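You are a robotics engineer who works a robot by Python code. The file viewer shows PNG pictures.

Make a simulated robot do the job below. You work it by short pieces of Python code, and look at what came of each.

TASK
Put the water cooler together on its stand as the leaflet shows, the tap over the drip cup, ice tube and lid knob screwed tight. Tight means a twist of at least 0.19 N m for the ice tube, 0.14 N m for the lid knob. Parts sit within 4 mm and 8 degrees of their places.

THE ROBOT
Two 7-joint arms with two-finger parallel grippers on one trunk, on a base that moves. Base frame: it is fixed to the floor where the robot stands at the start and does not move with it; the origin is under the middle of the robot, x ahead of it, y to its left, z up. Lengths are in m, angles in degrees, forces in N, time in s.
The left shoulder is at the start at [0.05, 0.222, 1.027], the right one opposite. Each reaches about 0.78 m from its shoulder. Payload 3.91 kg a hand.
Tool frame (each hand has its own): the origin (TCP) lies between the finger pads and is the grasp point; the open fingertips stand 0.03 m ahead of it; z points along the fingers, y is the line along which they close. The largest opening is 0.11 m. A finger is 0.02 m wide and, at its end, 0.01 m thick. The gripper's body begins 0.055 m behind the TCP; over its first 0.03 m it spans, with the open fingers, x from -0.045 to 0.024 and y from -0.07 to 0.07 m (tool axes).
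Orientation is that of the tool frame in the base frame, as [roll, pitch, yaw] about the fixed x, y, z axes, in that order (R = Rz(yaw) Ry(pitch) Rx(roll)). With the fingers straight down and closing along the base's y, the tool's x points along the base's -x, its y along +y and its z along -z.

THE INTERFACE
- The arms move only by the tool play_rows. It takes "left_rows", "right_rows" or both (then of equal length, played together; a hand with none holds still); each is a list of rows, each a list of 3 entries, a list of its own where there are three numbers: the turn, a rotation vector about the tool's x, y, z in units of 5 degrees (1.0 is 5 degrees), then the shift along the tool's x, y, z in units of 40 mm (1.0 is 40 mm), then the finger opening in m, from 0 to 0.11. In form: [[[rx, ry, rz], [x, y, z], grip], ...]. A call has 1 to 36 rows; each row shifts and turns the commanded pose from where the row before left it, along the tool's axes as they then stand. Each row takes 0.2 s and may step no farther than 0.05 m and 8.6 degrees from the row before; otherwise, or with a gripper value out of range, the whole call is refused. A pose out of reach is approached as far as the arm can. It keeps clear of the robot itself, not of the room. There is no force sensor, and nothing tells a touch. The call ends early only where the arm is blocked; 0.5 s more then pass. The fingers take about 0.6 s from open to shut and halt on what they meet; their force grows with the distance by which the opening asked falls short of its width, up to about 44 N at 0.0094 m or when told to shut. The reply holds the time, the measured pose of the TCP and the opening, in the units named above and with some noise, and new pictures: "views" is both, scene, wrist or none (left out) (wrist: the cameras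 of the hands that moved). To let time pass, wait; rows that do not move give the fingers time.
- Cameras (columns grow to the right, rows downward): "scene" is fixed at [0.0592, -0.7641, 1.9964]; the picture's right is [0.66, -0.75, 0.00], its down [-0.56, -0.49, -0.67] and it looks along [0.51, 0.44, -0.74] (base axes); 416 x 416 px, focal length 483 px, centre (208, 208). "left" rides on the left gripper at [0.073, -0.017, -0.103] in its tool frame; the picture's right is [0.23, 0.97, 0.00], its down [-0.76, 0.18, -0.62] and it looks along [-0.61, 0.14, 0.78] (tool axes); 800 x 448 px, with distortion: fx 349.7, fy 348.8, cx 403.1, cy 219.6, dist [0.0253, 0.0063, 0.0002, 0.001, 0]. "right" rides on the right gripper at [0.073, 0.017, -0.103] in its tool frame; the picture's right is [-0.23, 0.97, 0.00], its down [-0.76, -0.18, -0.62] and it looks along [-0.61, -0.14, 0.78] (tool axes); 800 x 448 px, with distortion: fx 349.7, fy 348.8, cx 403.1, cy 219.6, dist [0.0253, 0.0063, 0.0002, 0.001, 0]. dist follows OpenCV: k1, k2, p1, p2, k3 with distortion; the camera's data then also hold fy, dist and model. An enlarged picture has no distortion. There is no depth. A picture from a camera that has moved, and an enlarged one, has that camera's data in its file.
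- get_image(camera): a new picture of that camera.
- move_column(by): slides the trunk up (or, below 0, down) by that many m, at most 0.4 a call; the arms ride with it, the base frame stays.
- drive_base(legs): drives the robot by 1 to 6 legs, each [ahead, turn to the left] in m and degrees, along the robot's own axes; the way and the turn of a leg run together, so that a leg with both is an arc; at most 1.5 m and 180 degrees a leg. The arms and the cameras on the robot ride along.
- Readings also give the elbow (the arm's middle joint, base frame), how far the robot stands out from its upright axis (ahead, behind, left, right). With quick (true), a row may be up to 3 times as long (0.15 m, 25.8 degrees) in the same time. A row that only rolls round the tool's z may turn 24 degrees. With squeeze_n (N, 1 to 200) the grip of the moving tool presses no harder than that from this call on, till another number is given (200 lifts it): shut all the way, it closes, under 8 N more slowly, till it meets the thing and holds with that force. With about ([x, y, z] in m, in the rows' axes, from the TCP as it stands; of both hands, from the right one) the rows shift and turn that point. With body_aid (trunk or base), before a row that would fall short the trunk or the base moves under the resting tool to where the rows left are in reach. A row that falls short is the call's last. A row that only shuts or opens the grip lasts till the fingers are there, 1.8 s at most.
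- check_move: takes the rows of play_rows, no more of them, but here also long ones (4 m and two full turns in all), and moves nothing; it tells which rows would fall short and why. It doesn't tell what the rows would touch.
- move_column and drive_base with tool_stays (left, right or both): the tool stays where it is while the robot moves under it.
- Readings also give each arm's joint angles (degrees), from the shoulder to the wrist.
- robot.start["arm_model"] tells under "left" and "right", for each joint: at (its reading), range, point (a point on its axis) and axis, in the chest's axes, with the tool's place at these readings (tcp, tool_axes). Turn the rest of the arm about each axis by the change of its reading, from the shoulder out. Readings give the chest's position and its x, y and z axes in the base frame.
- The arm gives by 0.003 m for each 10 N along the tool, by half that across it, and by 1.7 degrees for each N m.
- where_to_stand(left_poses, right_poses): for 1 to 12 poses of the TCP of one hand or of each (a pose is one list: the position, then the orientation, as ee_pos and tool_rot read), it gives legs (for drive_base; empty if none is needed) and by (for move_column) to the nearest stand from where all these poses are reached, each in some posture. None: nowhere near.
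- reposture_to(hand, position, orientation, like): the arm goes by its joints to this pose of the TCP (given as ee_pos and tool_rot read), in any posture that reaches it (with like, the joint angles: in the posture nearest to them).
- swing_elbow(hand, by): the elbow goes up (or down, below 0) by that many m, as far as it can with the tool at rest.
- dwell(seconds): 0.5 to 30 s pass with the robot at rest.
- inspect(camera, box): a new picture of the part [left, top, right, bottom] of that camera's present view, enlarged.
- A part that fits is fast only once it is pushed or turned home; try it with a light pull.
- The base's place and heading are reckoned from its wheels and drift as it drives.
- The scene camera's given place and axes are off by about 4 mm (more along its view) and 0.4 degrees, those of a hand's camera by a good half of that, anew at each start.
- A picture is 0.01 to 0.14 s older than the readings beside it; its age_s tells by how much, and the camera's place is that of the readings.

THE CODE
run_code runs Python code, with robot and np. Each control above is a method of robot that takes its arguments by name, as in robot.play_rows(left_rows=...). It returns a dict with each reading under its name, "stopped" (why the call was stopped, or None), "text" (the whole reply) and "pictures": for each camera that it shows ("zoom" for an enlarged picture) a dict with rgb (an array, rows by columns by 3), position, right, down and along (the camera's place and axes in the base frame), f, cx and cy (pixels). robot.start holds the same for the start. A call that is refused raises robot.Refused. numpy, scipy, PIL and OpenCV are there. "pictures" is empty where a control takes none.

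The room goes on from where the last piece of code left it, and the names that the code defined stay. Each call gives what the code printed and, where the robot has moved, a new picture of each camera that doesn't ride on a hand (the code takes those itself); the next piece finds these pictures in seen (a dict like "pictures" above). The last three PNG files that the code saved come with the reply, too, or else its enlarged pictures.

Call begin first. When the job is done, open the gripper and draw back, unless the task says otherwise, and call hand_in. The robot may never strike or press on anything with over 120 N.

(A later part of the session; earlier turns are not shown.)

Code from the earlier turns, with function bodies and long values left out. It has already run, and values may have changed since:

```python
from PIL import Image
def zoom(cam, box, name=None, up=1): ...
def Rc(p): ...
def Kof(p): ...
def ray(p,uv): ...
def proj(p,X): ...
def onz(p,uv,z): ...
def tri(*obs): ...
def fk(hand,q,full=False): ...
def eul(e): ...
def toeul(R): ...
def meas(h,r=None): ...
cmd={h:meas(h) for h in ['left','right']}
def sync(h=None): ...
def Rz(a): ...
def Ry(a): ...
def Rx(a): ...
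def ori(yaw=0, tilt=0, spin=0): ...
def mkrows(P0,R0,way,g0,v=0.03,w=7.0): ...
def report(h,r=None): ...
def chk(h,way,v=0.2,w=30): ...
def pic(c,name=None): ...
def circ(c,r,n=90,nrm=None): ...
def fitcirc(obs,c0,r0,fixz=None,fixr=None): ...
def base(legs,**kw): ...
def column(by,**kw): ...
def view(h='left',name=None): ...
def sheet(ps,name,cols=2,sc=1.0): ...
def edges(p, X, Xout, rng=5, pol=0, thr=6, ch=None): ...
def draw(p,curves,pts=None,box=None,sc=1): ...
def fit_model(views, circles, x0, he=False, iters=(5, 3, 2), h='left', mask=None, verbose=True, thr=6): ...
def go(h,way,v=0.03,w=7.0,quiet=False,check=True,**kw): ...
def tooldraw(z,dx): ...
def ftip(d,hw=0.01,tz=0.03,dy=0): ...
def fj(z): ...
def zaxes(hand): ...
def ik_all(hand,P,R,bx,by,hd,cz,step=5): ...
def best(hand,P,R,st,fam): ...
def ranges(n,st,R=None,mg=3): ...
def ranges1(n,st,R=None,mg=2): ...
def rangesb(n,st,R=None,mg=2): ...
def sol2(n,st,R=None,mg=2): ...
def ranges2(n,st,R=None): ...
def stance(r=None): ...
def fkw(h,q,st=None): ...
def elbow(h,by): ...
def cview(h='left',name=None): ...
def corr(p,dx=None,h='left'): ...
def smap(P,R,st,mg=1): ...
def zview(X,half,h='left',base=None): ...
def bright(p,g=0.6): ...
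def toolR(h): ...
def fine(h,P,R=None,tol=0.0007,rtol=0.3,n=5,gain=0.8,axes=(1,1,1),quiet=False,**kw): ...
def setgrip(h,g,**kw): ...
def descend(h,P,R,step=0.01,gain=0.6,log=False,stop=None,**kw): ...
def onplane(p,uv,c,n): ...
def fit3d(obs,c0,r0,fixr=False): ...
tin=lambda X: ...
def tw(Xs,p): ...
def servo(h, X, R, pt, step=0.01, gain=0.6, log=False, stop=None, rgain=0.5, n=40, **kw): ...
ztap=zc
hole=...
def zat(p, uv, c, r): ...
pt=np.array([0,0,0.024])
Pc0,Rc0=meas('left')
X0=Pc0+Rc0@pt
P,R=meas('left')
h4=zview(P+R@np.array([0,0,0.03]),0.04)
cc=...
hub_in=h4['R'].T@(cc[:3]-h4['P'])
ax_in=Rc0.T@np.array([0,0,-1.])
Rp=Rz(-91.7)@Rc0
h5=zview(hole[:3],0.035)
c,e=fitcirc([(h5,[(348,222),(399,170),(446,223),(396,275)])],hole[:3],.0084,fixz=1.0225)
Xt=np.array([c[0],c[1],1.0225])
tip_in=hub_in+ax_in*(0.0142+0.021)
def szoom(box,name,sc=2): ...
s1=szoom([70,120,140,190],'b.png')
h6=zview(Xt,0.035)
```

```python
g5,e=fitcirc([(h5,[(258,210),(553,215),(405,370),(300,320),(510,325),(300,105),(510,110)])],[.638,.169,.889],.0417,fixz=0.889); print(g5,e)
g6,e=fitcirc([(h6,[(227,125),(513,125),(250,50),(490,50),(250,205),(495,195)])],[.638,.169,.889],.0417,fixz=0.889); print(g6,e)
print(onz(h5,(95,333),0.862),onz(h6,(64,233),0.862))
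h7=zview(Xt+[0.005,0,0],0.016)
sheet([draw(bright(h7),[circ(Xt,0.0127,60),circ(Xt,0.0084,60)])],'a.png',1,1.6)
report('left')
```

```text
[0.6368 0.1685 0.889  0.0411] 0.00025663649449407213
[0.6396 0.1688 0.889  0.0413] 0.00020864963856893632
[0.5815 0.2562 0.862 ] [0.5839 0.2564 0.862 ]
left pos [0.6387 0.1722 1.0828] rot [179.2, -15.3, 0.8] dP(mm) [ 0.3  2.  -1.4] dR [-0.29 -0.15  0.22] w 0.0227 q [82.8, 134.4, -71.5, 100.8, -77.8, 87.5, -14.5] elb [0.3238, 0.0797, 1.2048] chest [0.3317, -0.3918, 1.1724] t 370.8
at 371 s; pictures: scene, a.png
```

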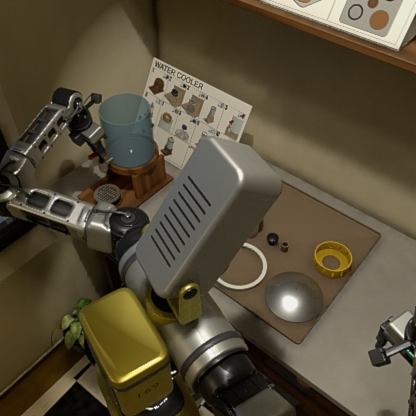

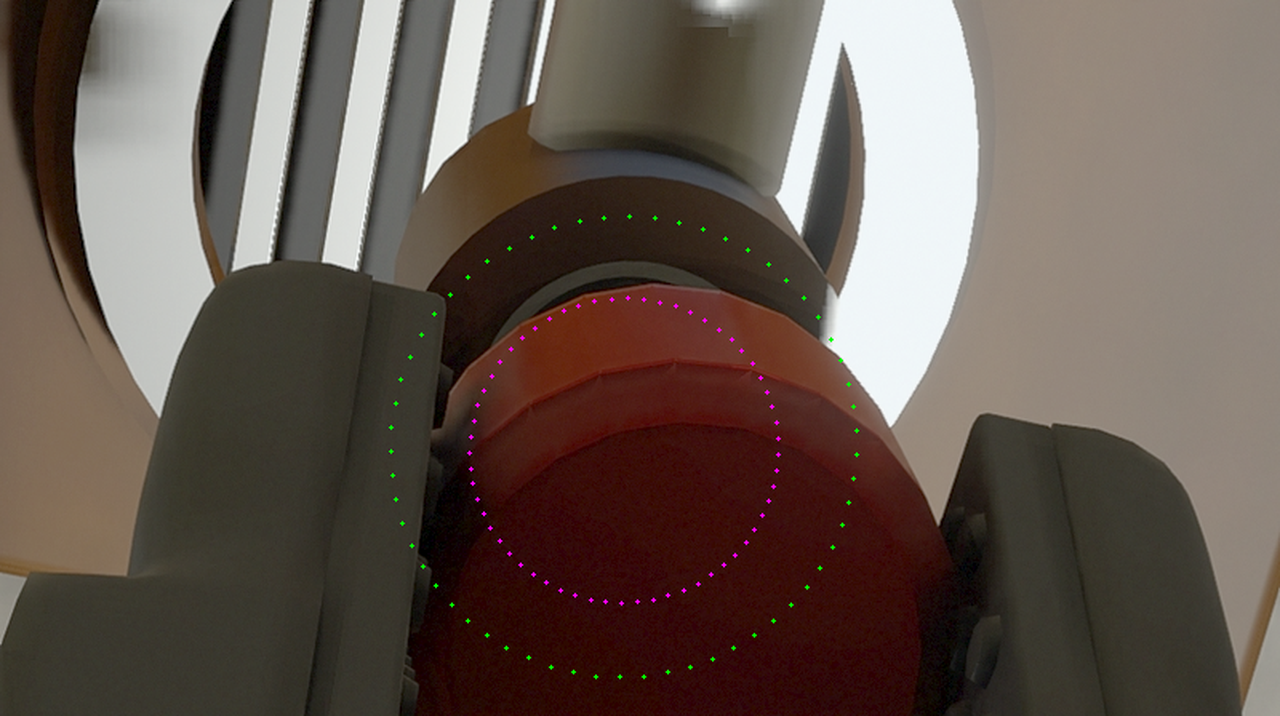

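```python
Xt2=Xt+[0.0007,0.0,0]
servo('left',Xt2+[0,0,-0.008],Rp,tip_in,step=0.003,log=True,stop=0.003,gain=0.3,rgain=0.2)
s1=szoom([70,120,140,190],None)
Image.fromarray(bright(s1,0.6)['rgb'][160:330,90:260]).resize((850,850),Image.BICUBIC).save('b.png')
```

```text
z 1.0246 lag -2.1 xy [0.5 0.3] rot [0.1  0.1  0.13]
 z 1.0231 lag -0.6 xy [-0.4  0.6] rot [0.1  0.1  0.13]
 z 1.0201 lag -0.5 xy [-0.2 -0.3] rot [-0.   0.1  0.1]
 z 1.0168 lag -0.8 xy [-0.1 -0.1] rot [0.1  0.1  0.03]
 z 1.0149 lag -0.5 xy [0.9 1.9] rot [-0.   0.2  0.1]
at 373 s; pictures: scene, b.png
```

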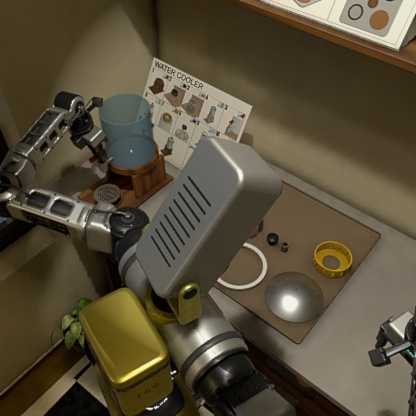

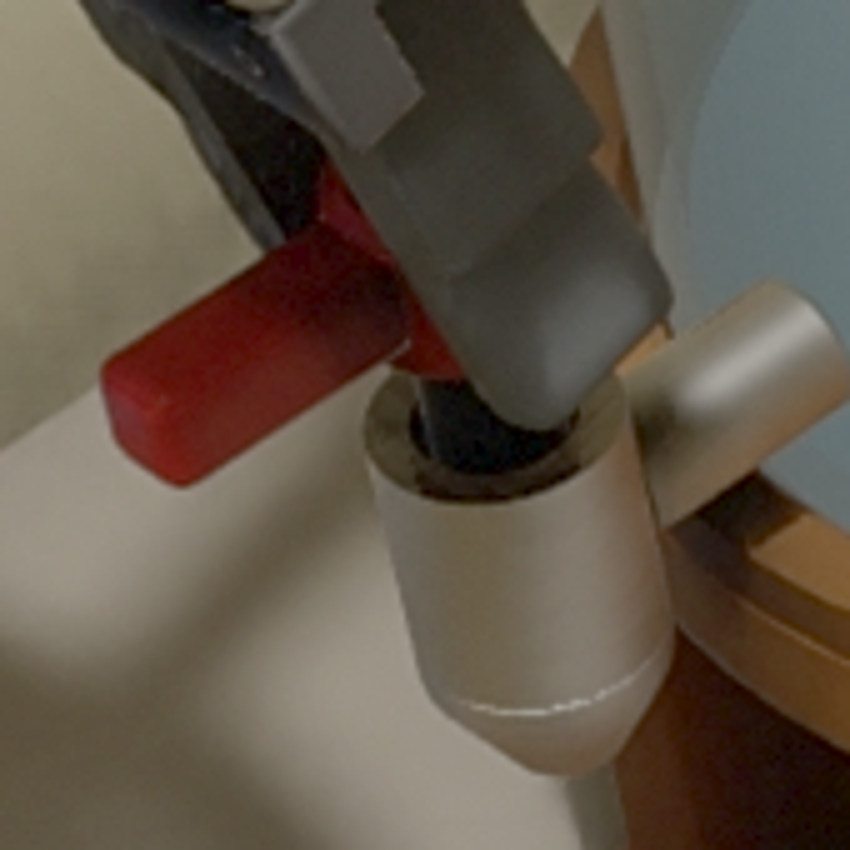

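```python
def tapimg():
    s=szoom([70,120,140,190],None); return bright(s,0.7)['rgb']
ims=[]
for d in (-0.014,-0.018,-0.0205):
    servo('left',Xt2+[0,0,d],Rp,tip_in,step=0.003,log=True,stop=0.003,gain=0.3,rgain=0.2)
    ims.append(tapimg())
sheet([bright(ztap,0.7)['rgb']]+ims,'b.png',2,1.8)
```

```text
z 1.0106 lag -1.8 xy [-0.9  0.9] rot [ 0.19  0.   -0.45]
 z 1.0093 lag -1.0 xy [-0.2  0.4] rot [ 0.19  0.   -0.45]
 z 1.0074 lag -2.1 xy [0.4 0.2] rot [0.1  0.   0.03]
 z 1.0056 lag -1.0 xy [-0.6  0.5] rot [0.1  0.   0.03]
 z 1.0047 lag -0.8 xy [ 0.6 -2.4] rot [-0.19 -0.1   0.15]
 z 1.0014 lag -1.3 xy [ 0.8 -0.5] rot [-0.29 -0.2   0.02]
at 377 s; pictures: scene, b.png
```

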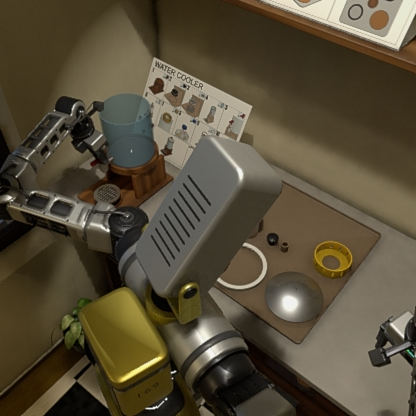

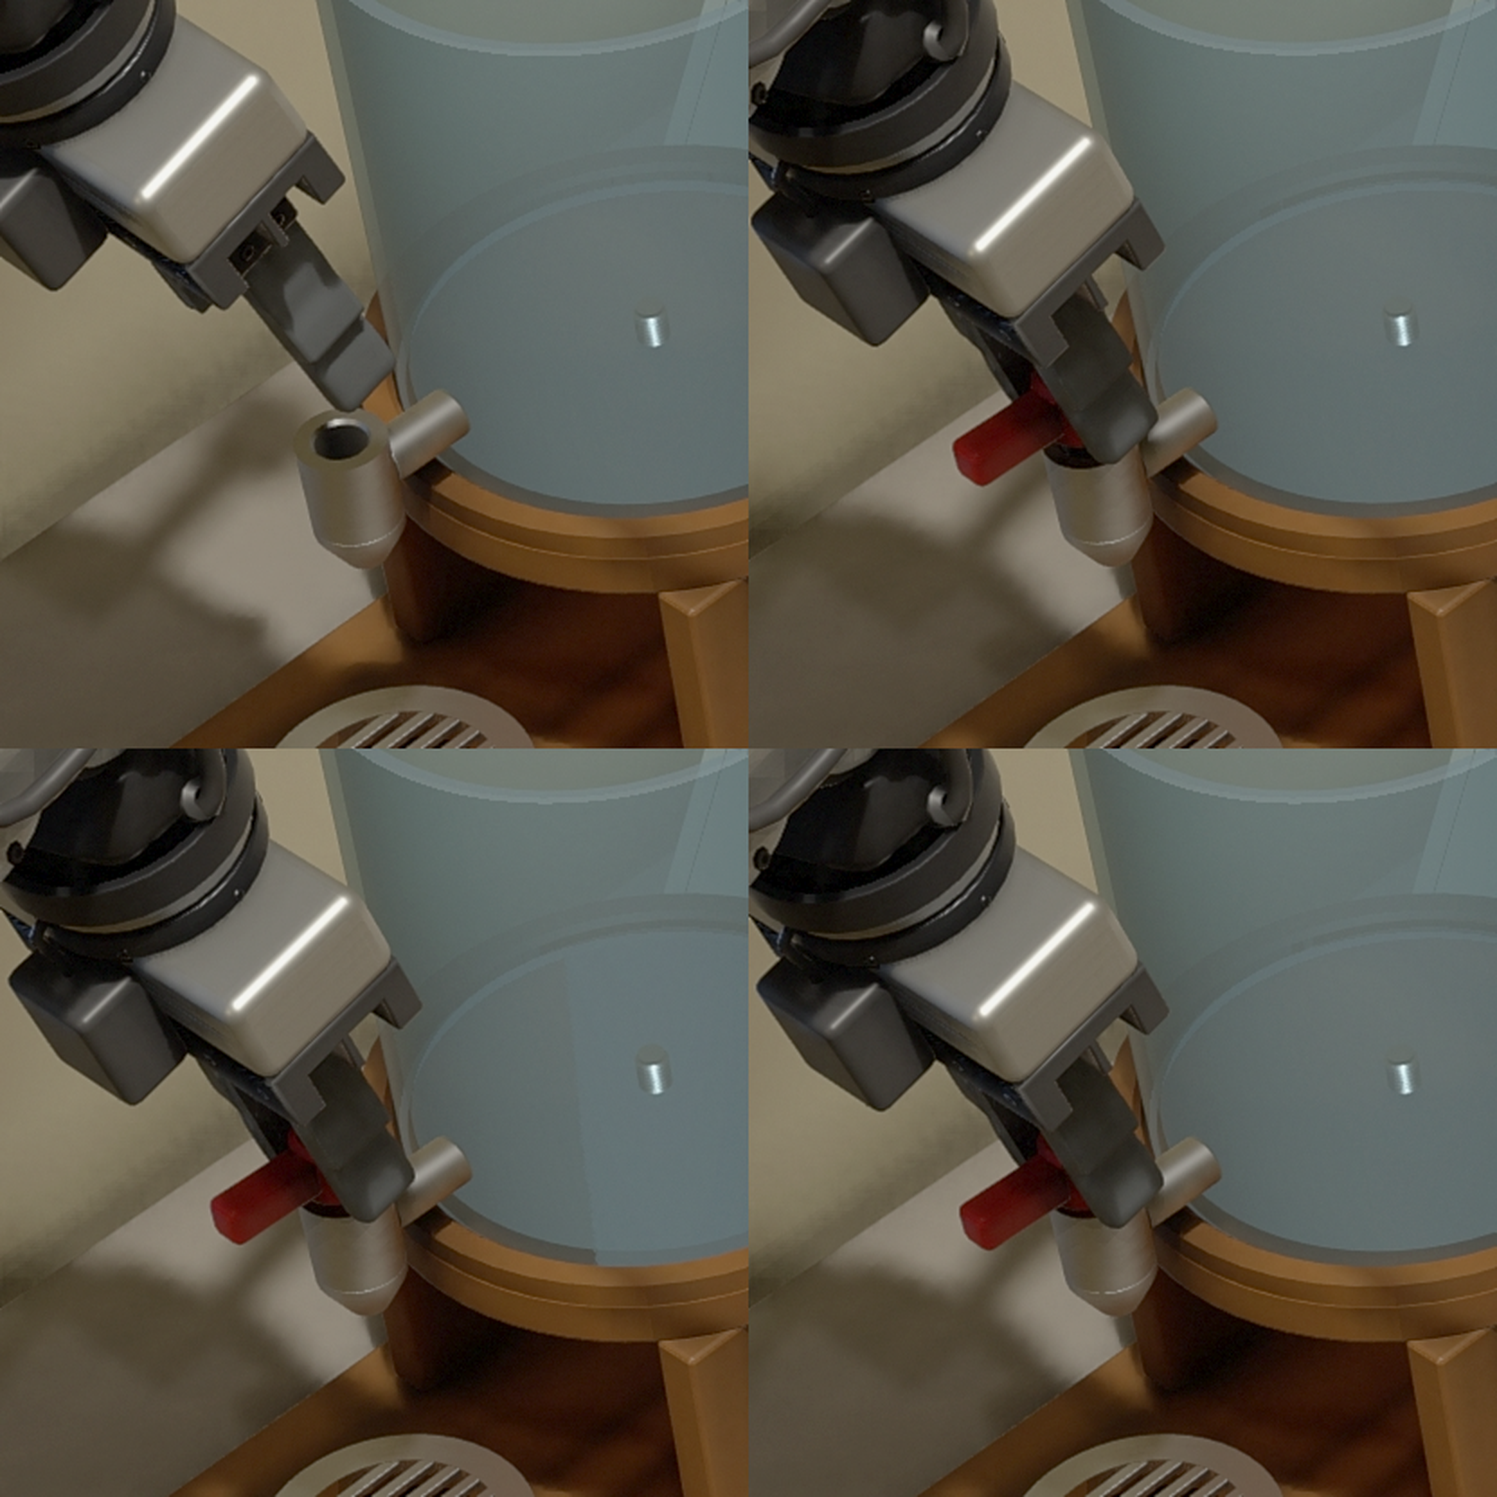

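```python
ims=[tapimg()]
for i in range(3):
    go('left',[(cmd['left'][0]+[0,0,-0.0015],None)],v=0.005)
    ims.append(tapimg())
    d=np.abs(ims[-1][:60,200:].astype(float)-ims[0][:60,200:]).mean(); print('rim change',d)
    if d>4: break
sheet(ims,'b.png',2,1.8)
```

```text
left pos [0.6399 0.1721 1.0546] rot [179.2, -15.3, 0.7] dP(mm) [ 1.5  2.7 -1.2] dR [-0.21 -0.09  0.1 ] w 0.0227 q [85.5, 134.7, -77.4, 101.9, -80.2, 84.0, -14.9] elb [0.3209, 0.0784, 1.1947] chest [0.3324, -0.3911, 1.1744] t 377.6
rim change 0.8613940329218107
left pos [0.6398 0.1721 1.0545] rot [179.2, -15.3, 0.7] dP(mm) [1.4 2.7 0.2] dR [-0.21 -0.09  0.1 ] w 0.0227 q [85.5, 134.8, -77.4, 102.0, -80.3, 83.9, -14.8] elb [0.3196, 0.079, 1.1973] chest [0.3324, -0.3911, 1.1744] t 377.9
rim change 0.8931841563786008
left pos [0.6396 0.172  1.0543] rot [179.4, -15.4, 0.7] dP(mm) [1.2 2.6 1.5] dR [-0.02 -0.19  0.15] w 0.0227 q [85.6, 134.9, -77.6, 102.2, -80.4, 83.6, -14.8] elb [0.3196, 0.079, 1.1973] chest [0.3322, -0.3914, 1.1745] t 378.3
rim change 1.023559670781893
at 378 s; pictures: scene, b.png
```

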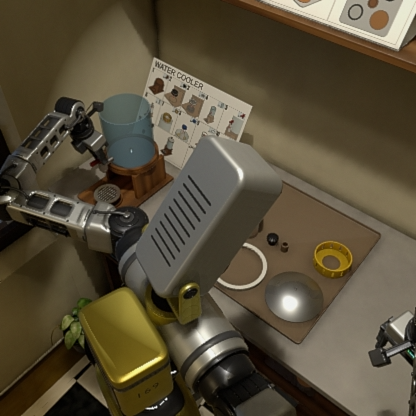

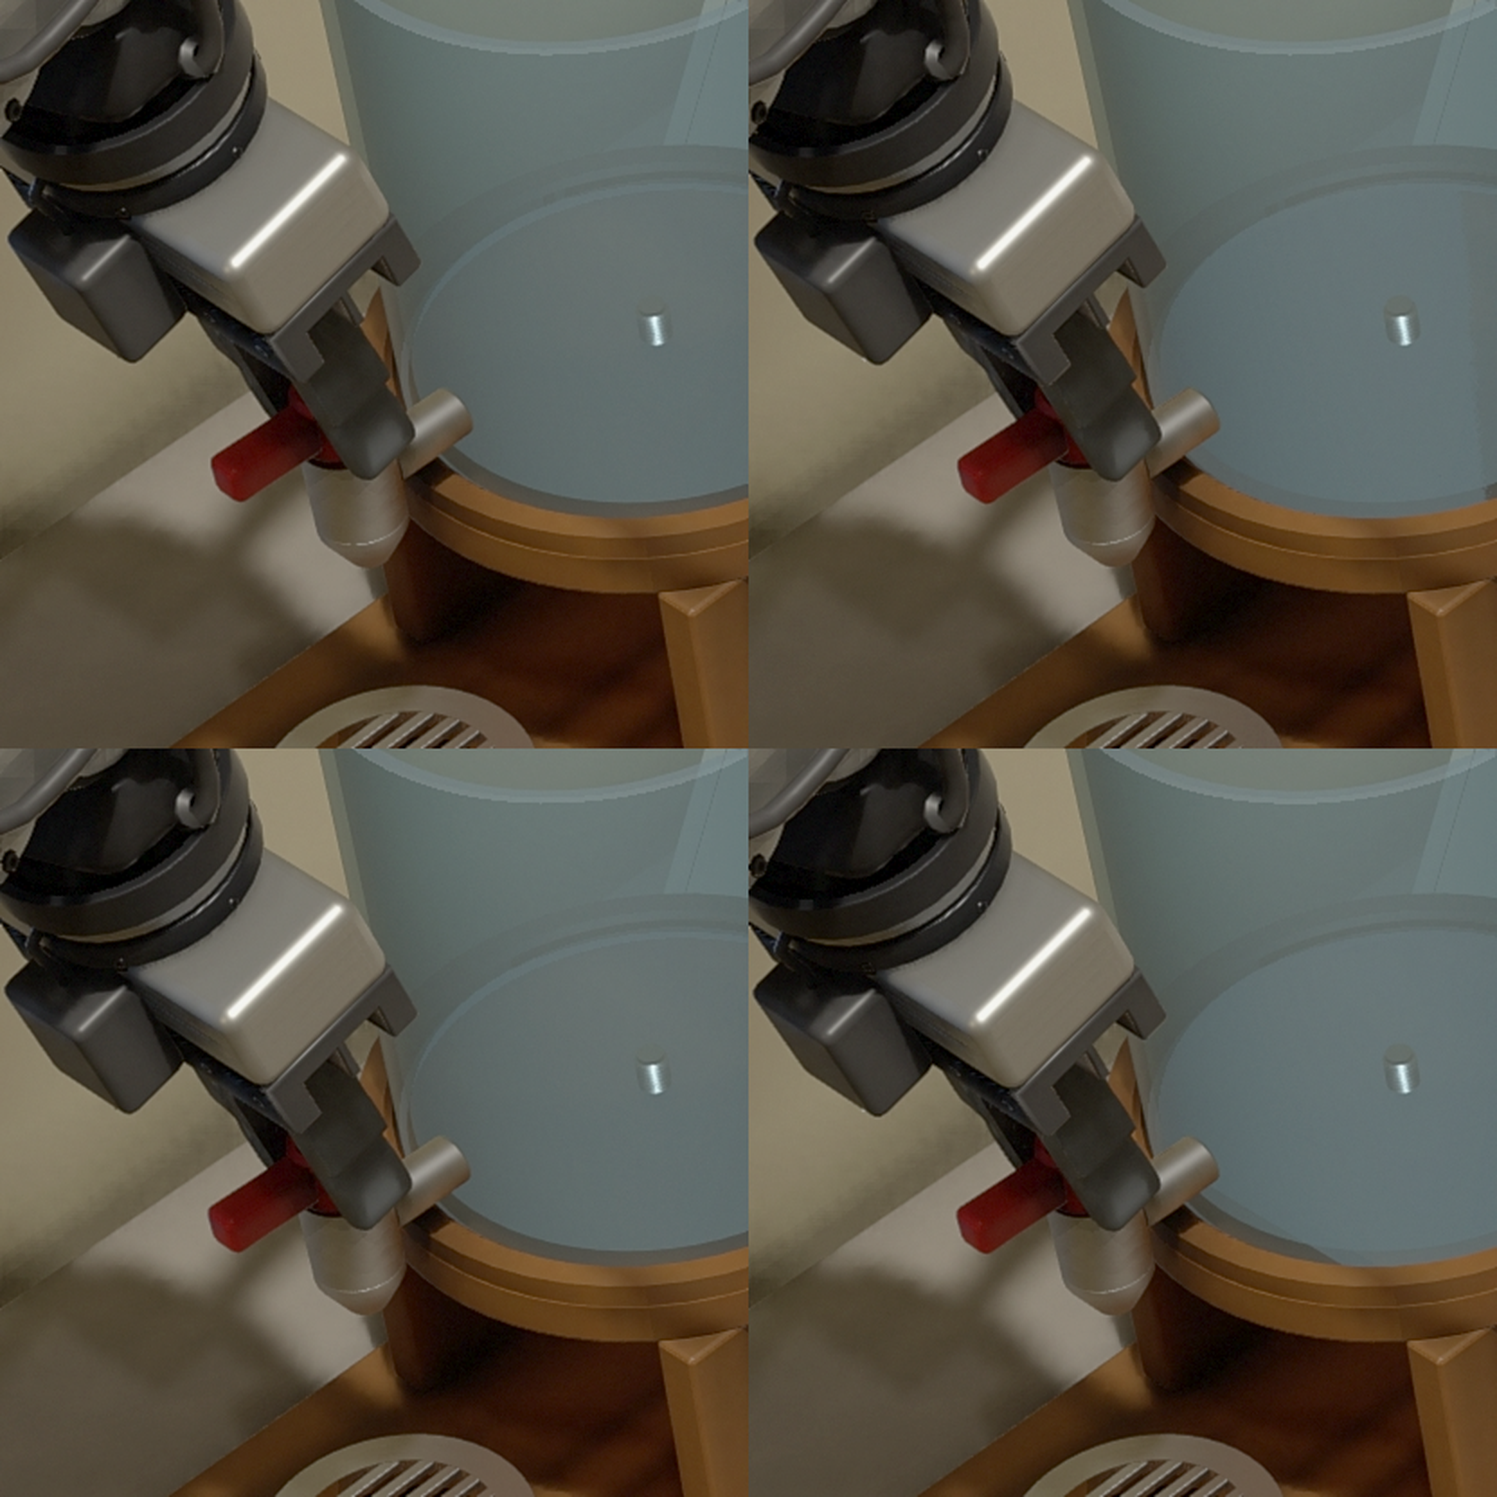

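```python
go('left',[(cmd['left'][0]+[0,0,0.002],None)],v=0.005,quiet=True)
setgrip('left',0.05)
go('left',[(cmd['left'][0]+[-0.008,0,0.045],None),([0.60,0.13,1.11],ori(150,-10),0.1),([0.61,0.07,1.09],ori(90,10)),([0.61,0.07,1.06],ori(85,35))],v=0.02)
h8=zview([0.6455,0.17,1.025],0.04)
sheet([bright(h8)],'a.png',1,1.6)
s1=szoom([70,120,140,190],'b.png')
```

```text
grip 0.0496 [0.6392, 0.172, 1.0548] [179.4, -15.3, 0.7]
left pos [0.6123 0.0709 1.0584] rot [179.9, 34.7, -95.2] dP(mm) [ 2.3  0.9 -1.6] dR [-0.29  0.11 -0.14] w 0.0993 q [71.0, 133.0, -69.7, 142.3, -109.4, 96.9, -68.1] elb [0.339, 0.078, 1.2443] chest [0.3324, -0.3909, 1.1746] t 384.0
at 385 s; pictures: scene, a.png, b.png
```

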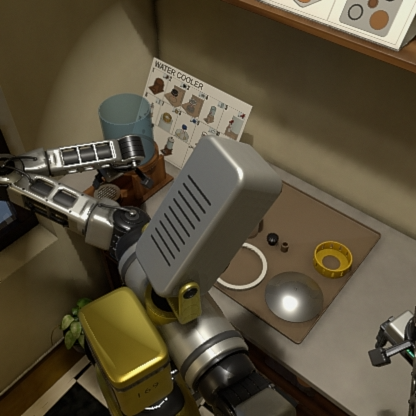

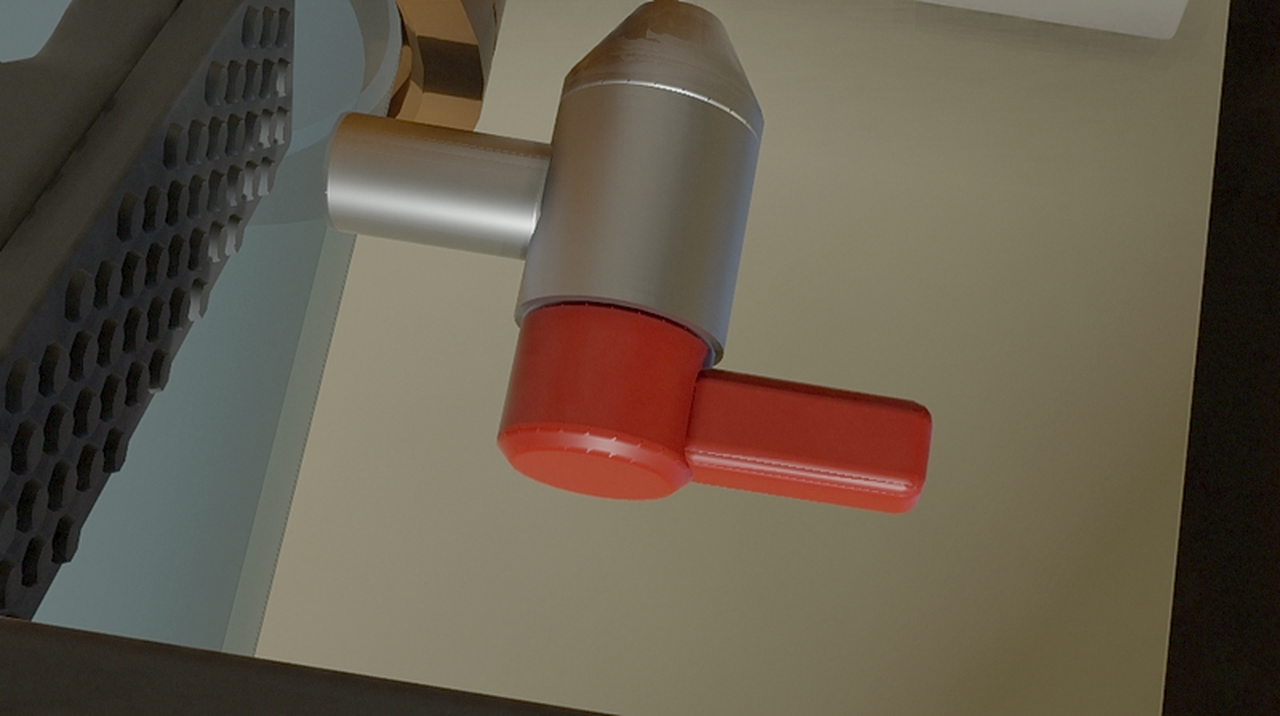

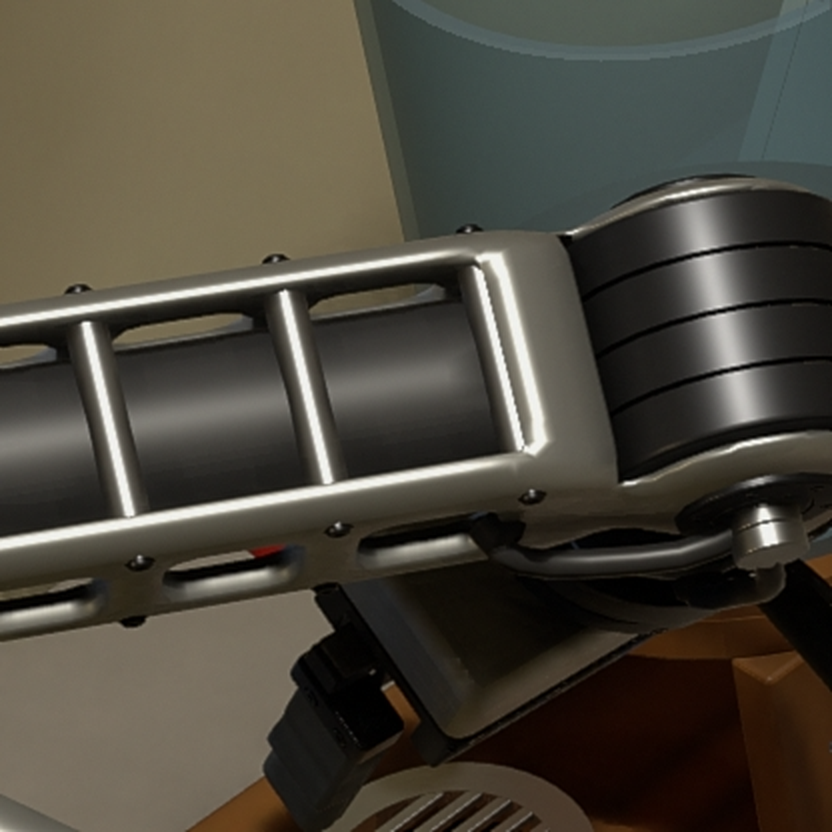

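```python
go('left',[([0.61,0.05,1.12],ori(90,10)),([0.66,0.04,1.20],ori(110,0),0.06),([0.72,0.08,1.23],ori(140,0))],v=0.025)
base([[0,-5.5]],tool_stays='left'); column(0.06,tool_stays='left'); report('left')
for z in (1.33,1.25,1.16): print(smap([0.755,0.171,z],ori(323,0),stance()))
print(smap([0.834,-0.245,1.02],ori(180,0),stance()))
go('left',[([0.755,0.171,1.22],ori(143,0),0.08)])
Q=[zview([0.755,0.171,0.99],0.03)]
go('left',[(None,ori(233,0))],w=8); Q.append(zview([0.755,0.171,0.99],0.03))
go('left',[(None,ori(323,0))],w=8); Q.append(zview([0.755,0.171,0.99],0.03))
sheet([bright(k,0.8) for k in Q]+[Q[2]['full']],'a.png')
s2=szoom([95,115,165,185],'b.png')
```

```text
left pos [0.7208 0.0796 1.2285] rot [-180.0, -0.1, -39.9] dP(mm) [ 0.8 -0.4 -1.5] dR [-0.06 -0.08  0.1 ] w 0.0602 q [28.5, 128.4, -22.0, 84.9, -57.2, 103.4, -41.5] elb [0.4432, 0.0556, 1.3399] chest [0.3328, -0.392, 1.1751] t 387.7
None [0.3331, -0.3945, -21.8] [0.3329, -0.3921, 1.1751] 389.5 [0.368, 0.293, 0.643, 0.559]
None [0.3335, -0.3922, 1.2317] [-0.477, 0.005] 391.0
left pos [0.7216 0.0795 1.2275] rot [-179.9, 0.1, -40.2] dP(mm) [0. 0. 0.] dR [0. 0. 0.] w 0.0602 q [45.3, 130.8, -42.6, 94.5, -61.8, 97.3, -40.9] elb [0.4398, 0.0591, 1.3731] chest [0.3335, -0.3922, 1.2317] t 391.0
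......0000....00011222210......
....000........|001123343210...
............00011223445654321..
...............|...013431......
left pos [0.7555 0.1701 1.22  ] rot [179.8, 0.4, -37.0] dP(mm) [ 0.5 -0.9  0. ] dR [0.08 0.44 0.  ] w 0.0801 q [36.4, 121.1, -40.4, 67.8, -67.4, 99.6, -55.0] elb [0.4929, 0.0643, 1.3559] chest [0.3334, -0.3921, 1.2317] t 392.9
left pos [0.755  0.1711 1.2222] rot [-179.7, -0.1, 53.2] dP(mm) [0.  0.1 2.2] dR [0.26 0.18 0.2 ] w 0.0801 q [26.3, 127.6, -44.9, 67.7, -55.0, 92.0, 30.8] elb [0.4925, 0.0472, 1.3898] chest [0.3335, -0.3921, 1.2317] t 396.3
left pos [0.7551 0.1719 1.2209] rot [180.0, -0.2, 142.8] dP(mm) [0.1 0.9 0.9] dR [ 0.12  0.16 -0.2 ] w 0.0801 q [14.8, 134.2, -52.2, 68.4, -39.3, 83.5, 113.6] elb [0.51, 0.0187, 1.4316] chest [0.3328, -0.3916, 1.2367] t 399.5
at 400 s; pictures: scene, a.png, b.png
```

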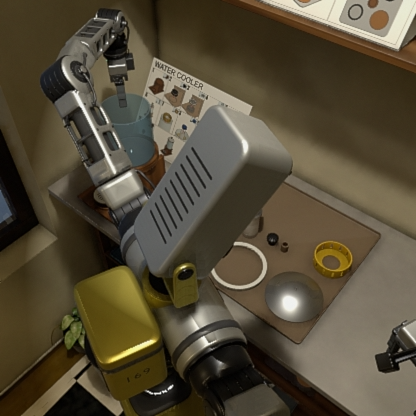

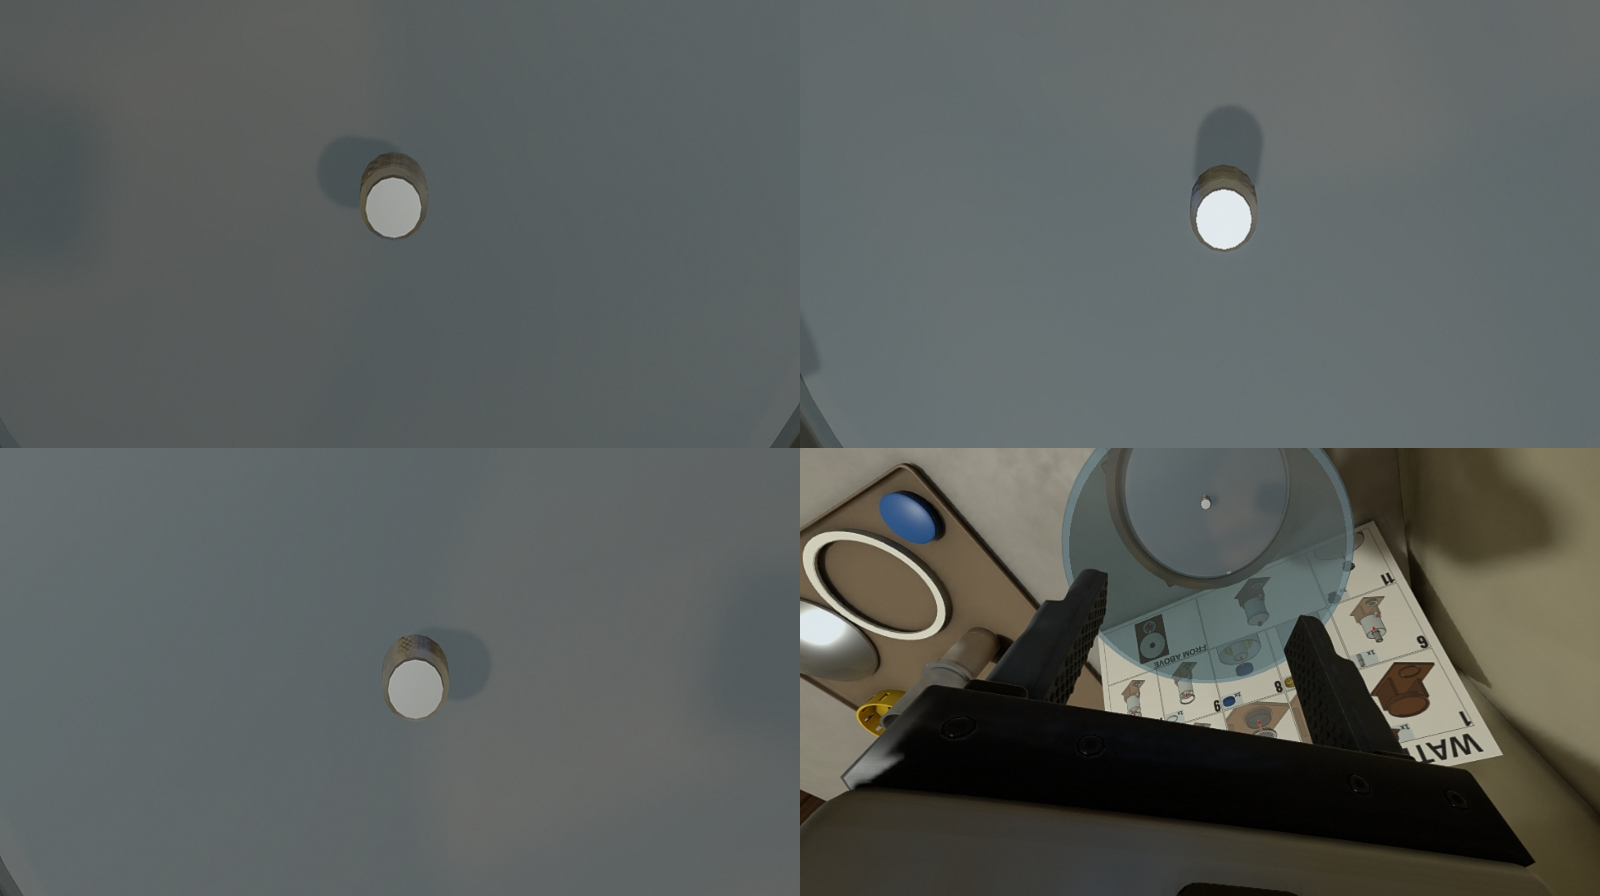

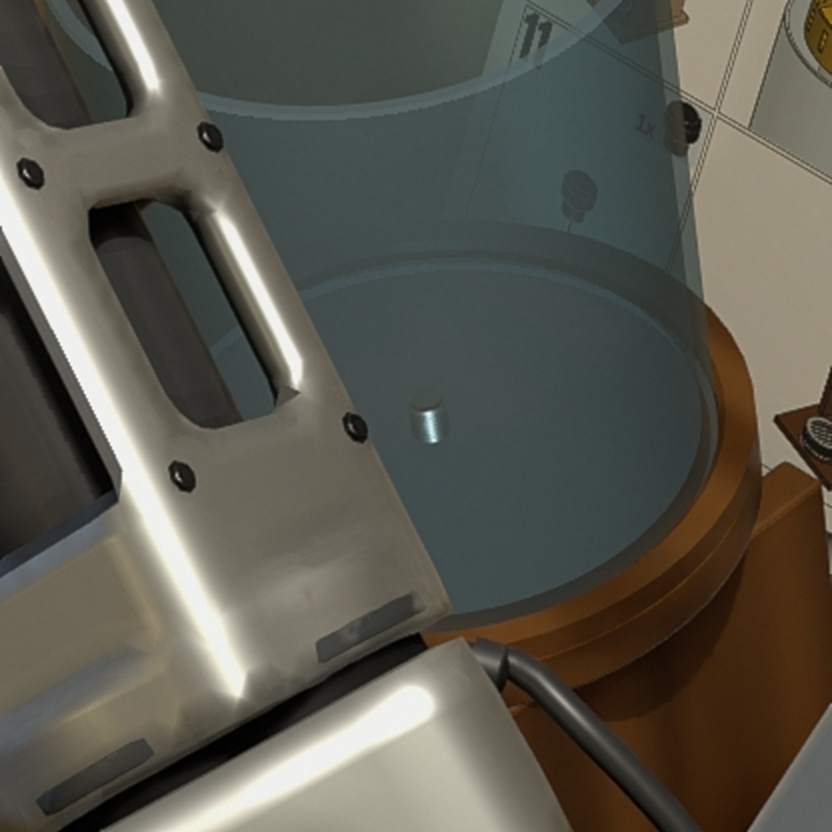

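```python
st_,res=tri((Q[0],(393.5,207.5)),(Q[1],(424,219)),(Q[2],(415.5,240))); print(st_,res)
for q,uv in zip(Q,[(393.5,207.5),(424,219),(415.5,240)]): print(onz(q,uv,0.993))
stud=st_
go('left',[([0.755,0.171,1.22],ori(230,0)),([0.76,0.10,1.22],ori(180,0)),([0.81,-0.08,1.18],ori(180,0)),([0.835,-0.24,1.12],ori(180,0))],w=8)
B=[zview([0.834,-0.245,1.03],0.04)]
go('left',[([0.83,-0.25,1.10],ori(100,0))],w=8); B.append(zview([0.834,-0.245,1.03],0.04))
sheet([bright(k,0.8) for k in B]+[k['full'] for k in B],'a.png')
```

```text
[0.7577 0.1714 0.9903] [0.0001 0.0007 0.0006]
[0.7582 0.1712 0.993 ]
[0.7583 0.1714 0.993 ]
[0.7567 0.1721 0.993 ]
left pos [ 0.8369 -0.2414  1.1225] rot [-179.8, 0.1, 0.0] dP(mm) [ 1.9 -1.4  2.5] dR [ 0.2  0.1 -0. ] w 0.0801 q [-26.9, 134.5, 17.7, 106.1, -54.3, 66.6, 48.2] elb [0.6435, -0.0551, 1.4157] chest [0.3326, -0.39, 1.2351] t 406.8
left pos [ 0.8286 -0.2487  1.0996] rot [180.0, 0.4, -80.3] dP(mm) [-1.4  1.3 -0.4] dR [ 0.39  0.07 -0.3 ] w 0.0801 q [-34.8, 126.2, 29.0, 108.7, -64.9, 71.4, -24.2] elb [0.6613, -0.0313, 1.3759] chest [0.3327, -0.3902, 1.2352] t 409.6
at 410 s; pictures: scene, a.png
```

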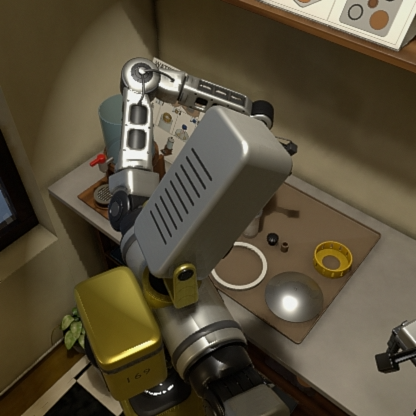

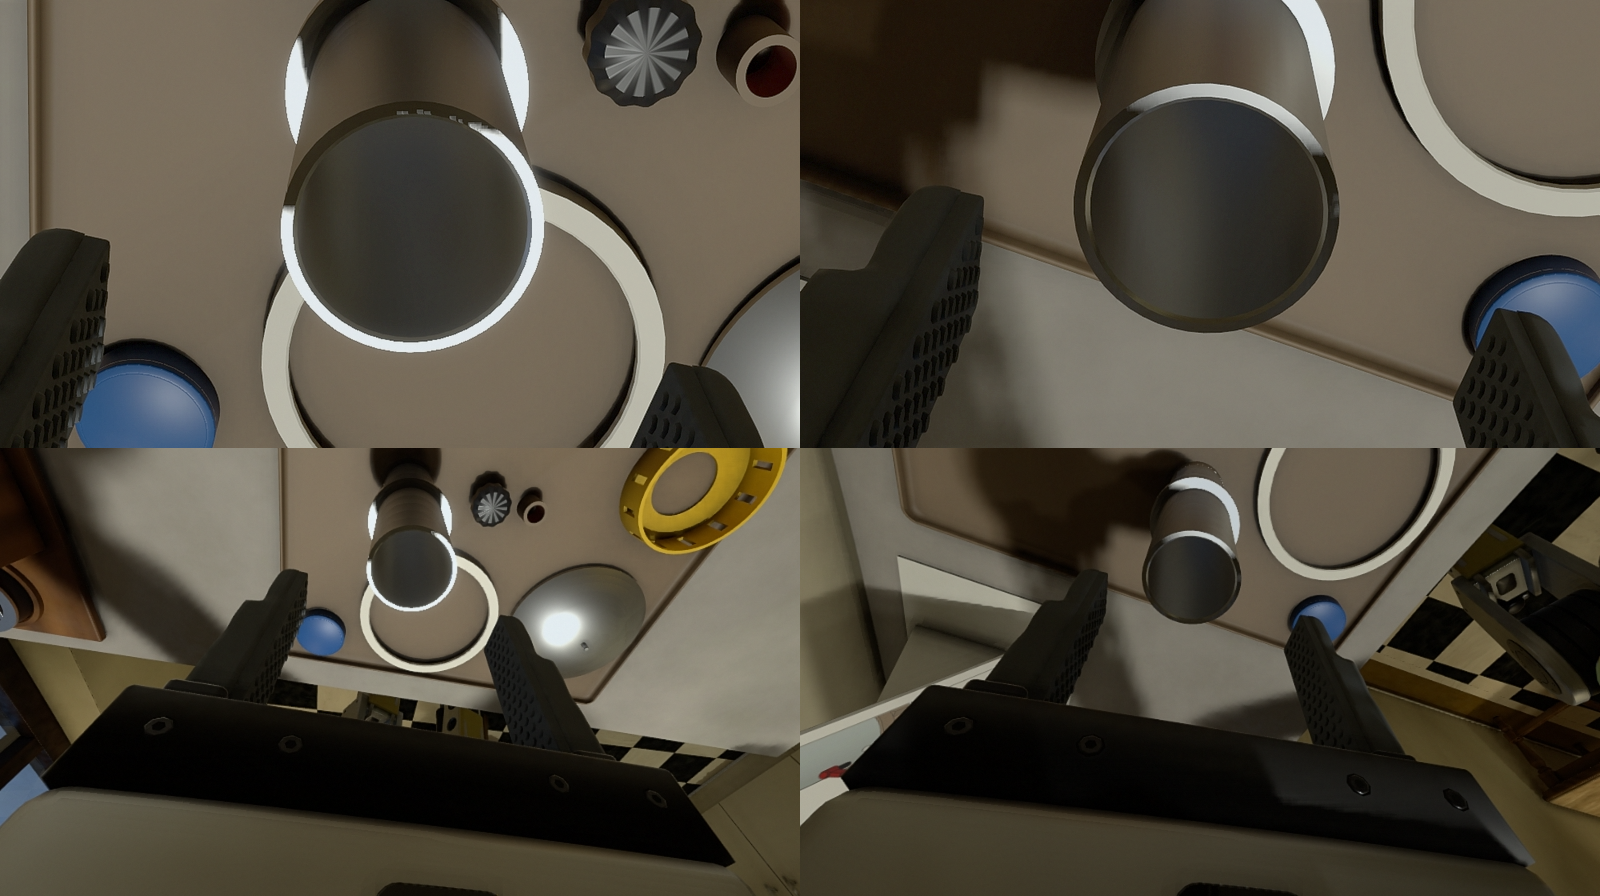

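```python
c,e=fitcirc([(B[0],[(281,230),(544,225),(412,352),(412,101),(320,318),(505,315)]),(B[1],[(274,205),(539,208),(405,332),(405,84),(312,295),(500,297)])],[.834,-.245,1.03],.025); print(c,e); tubetop=c
Rg=ori(100,0); Pg=np.array([c[0],c[1],c[2]-0.012])
go('left',[(Pg+[0,0,0.055],Rg,0.075)],v=0.02)
servo('left',Pg,Rg,np.zeros(3),step=0.012,stop=0.006,log=True)
b2=zview(c[:3],0.04)
sheet([draw(bright(b2),[circ(c[:3],c[3],60)]),b2['full']],'a.png')
```

```text
[ 0.8336 -0.2476  1.0332  0.0255] 0.0003106046913281078
left pos [ 0.8332 -0.2452  1.0771] rot [179.8, 0.1, -80.1] dP(mm) [-0.4  2.4  0.9] dR [ 0.06  0.21 -0.1 ] w 0.0754 q [-37.8, 126.0, 27.8, 108.4, -66.8, 68.1, -24.2] elb [0.6679, -0.032, 1.3673] chest [0.3327, -0.3901, 1.2352] t 410.9
 z 1.0656 lag 1.4 xy [-0.4 -1.3] rot [ 0.16  0.23 -0.1 ]
 z 1.0539 lag 1.7 xy [-0.5  0.7] rot [-0.06 -0.21 -0.1 ]
 z 1.0415 lag 1.3 xy [0.4 0.8] rot [ 0.03 -0.2  -0.1 ]
 z 1.0286 lag 0.4 xy [ 0.7 -1. ] rot [ 0.03 -0.2  -0.1 ]
 z 1.0211 lag 0.3 xy [0.6 0.1] rot [0.26 0.25 0.4 ]
at 415 s; pictures: scene, a.png
```

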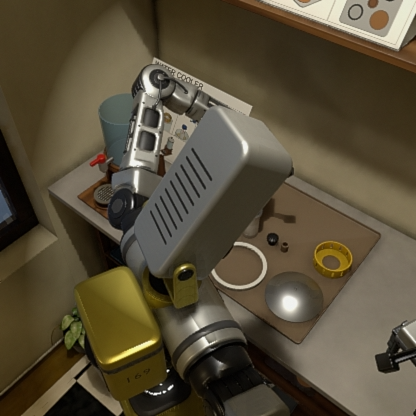

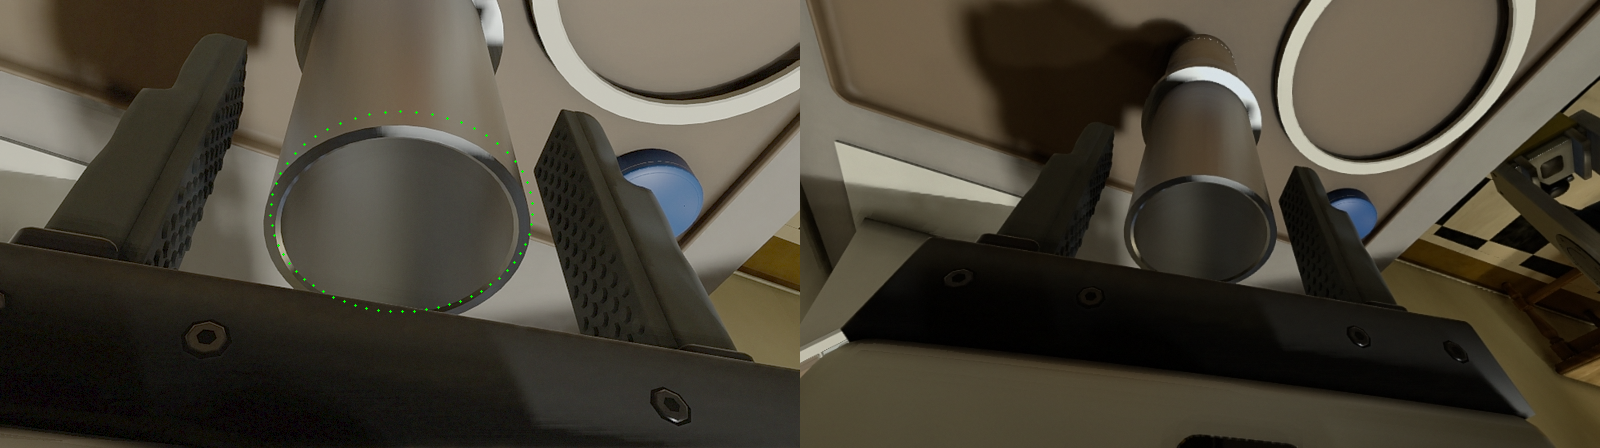

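```python
pts=[(264,225),(531,222),(400,126),(305,160),(495,160),(290,280),(490,298)]
for r_ in (0.025,0.0255):
    c,e=fitcirc([(b2,pts)],tubetop[:3],r_,fixr=r_); print(c,e,b2['R'].T@(c[:3]-b2['P']))
b3=corr(zoom('left',[330,15,480,150])); b3['P'],b3['R']=b2['P'],b2['R']
sheet([draw(bright(b3),[circ([*tubetop[:2],0.8535],0.025,60),circ([*tubetop[:2],0.95],0.031,60)])],'a.png',1,1.6)
```

```text
[ 0.8339 -0.2472  1.0373  0.025 ] 0.0003220819929582997 [-0.0003  0.0001 -0.0159]
[ 0.8333 -0.2458  1.0356  0.0255] 0.00032852363282433997 [-0.0018  0.0004 -0.0142]
at 415 s; pictures: a.png
```

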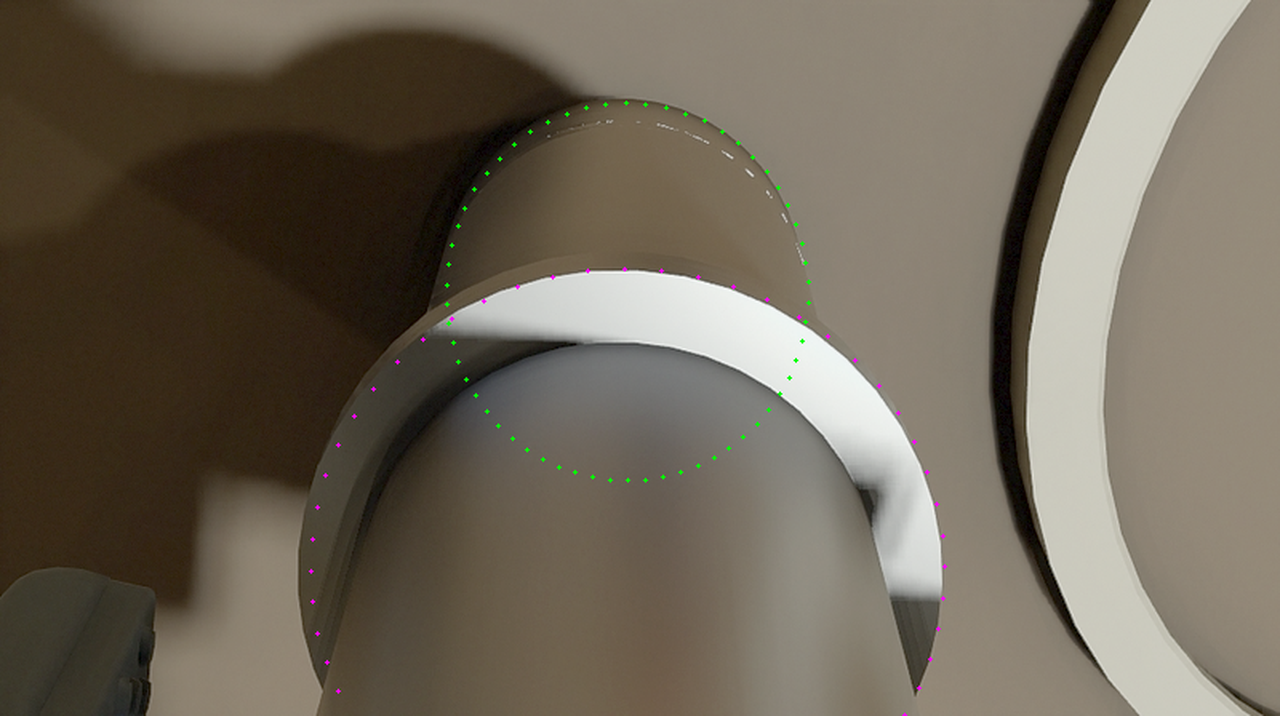

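```python
setgrip('left',0.056); setgrip('left',0.0,squeeze_n=200)
Pc0,Rc0=meas('left'); report('left')
b4=cview(); b4z=corr(zoom('left',[330,15,480,150])); b4z['P'],b4z['R']=b4['P'],b4['R']
go('left',[(cmd['left'][0]+[0,0,0.05],None)],v=0.012)
b5=cview(); b5z=corr(zoom('left',[330,15,480,150])); b5z['P'],b5z['R']=b5['P'],b5['R']
sheet([draw(bright(k),[tw(circ([0.8338,-0.2474,0.8535],0.025,60),k),tw(circ([0.8338,-0.2474,0.951],0.0315,60),k),tw(circ([0.8338,-0.2474,1.037],0.025,60),k)]) for k in (b4z,b5z,b4,b5)],'a.png')
```

```text
grip 0.0561 [0.834, -0.2474, 1.0215] [179.8, 0.3, -79.6]
grip 0.0496 [0.8342, -0.2474, 1.0215] [179.8, 0.3, -79.6]
left pos [ 0.8342 -0.2474  1.0215] rot [179.8, 0.3, -79.6] dP(mm) [0.6 1.  0.7] dR [0.37 0.17 0.15] w 0.0496 q [-45.7, 127.7, 26.1, 108.4, -71.0, 59.4, -21.6] elb [0.6805, -0.0438, 1.352] chest [0.3327, -0.3901, 1.2352] t 416.5
left pos [ 0.8316 -0.2488  1.0727] rot [-180.0, 0.3, -79.8] dP(mm) [-2.  -0.4  1.9] dR [ 0.41 -0.03 -0.05] w 0.0496 q [-38.0, 126.9, 27.1, 108.8, -66.7, 66.7, -23.3] elb [0.6675, -0.0374, 1.3683] chest [0.3327, -0.3901, 1.2352] t 418.4
at 419 s; pictures: scene, a.png
```

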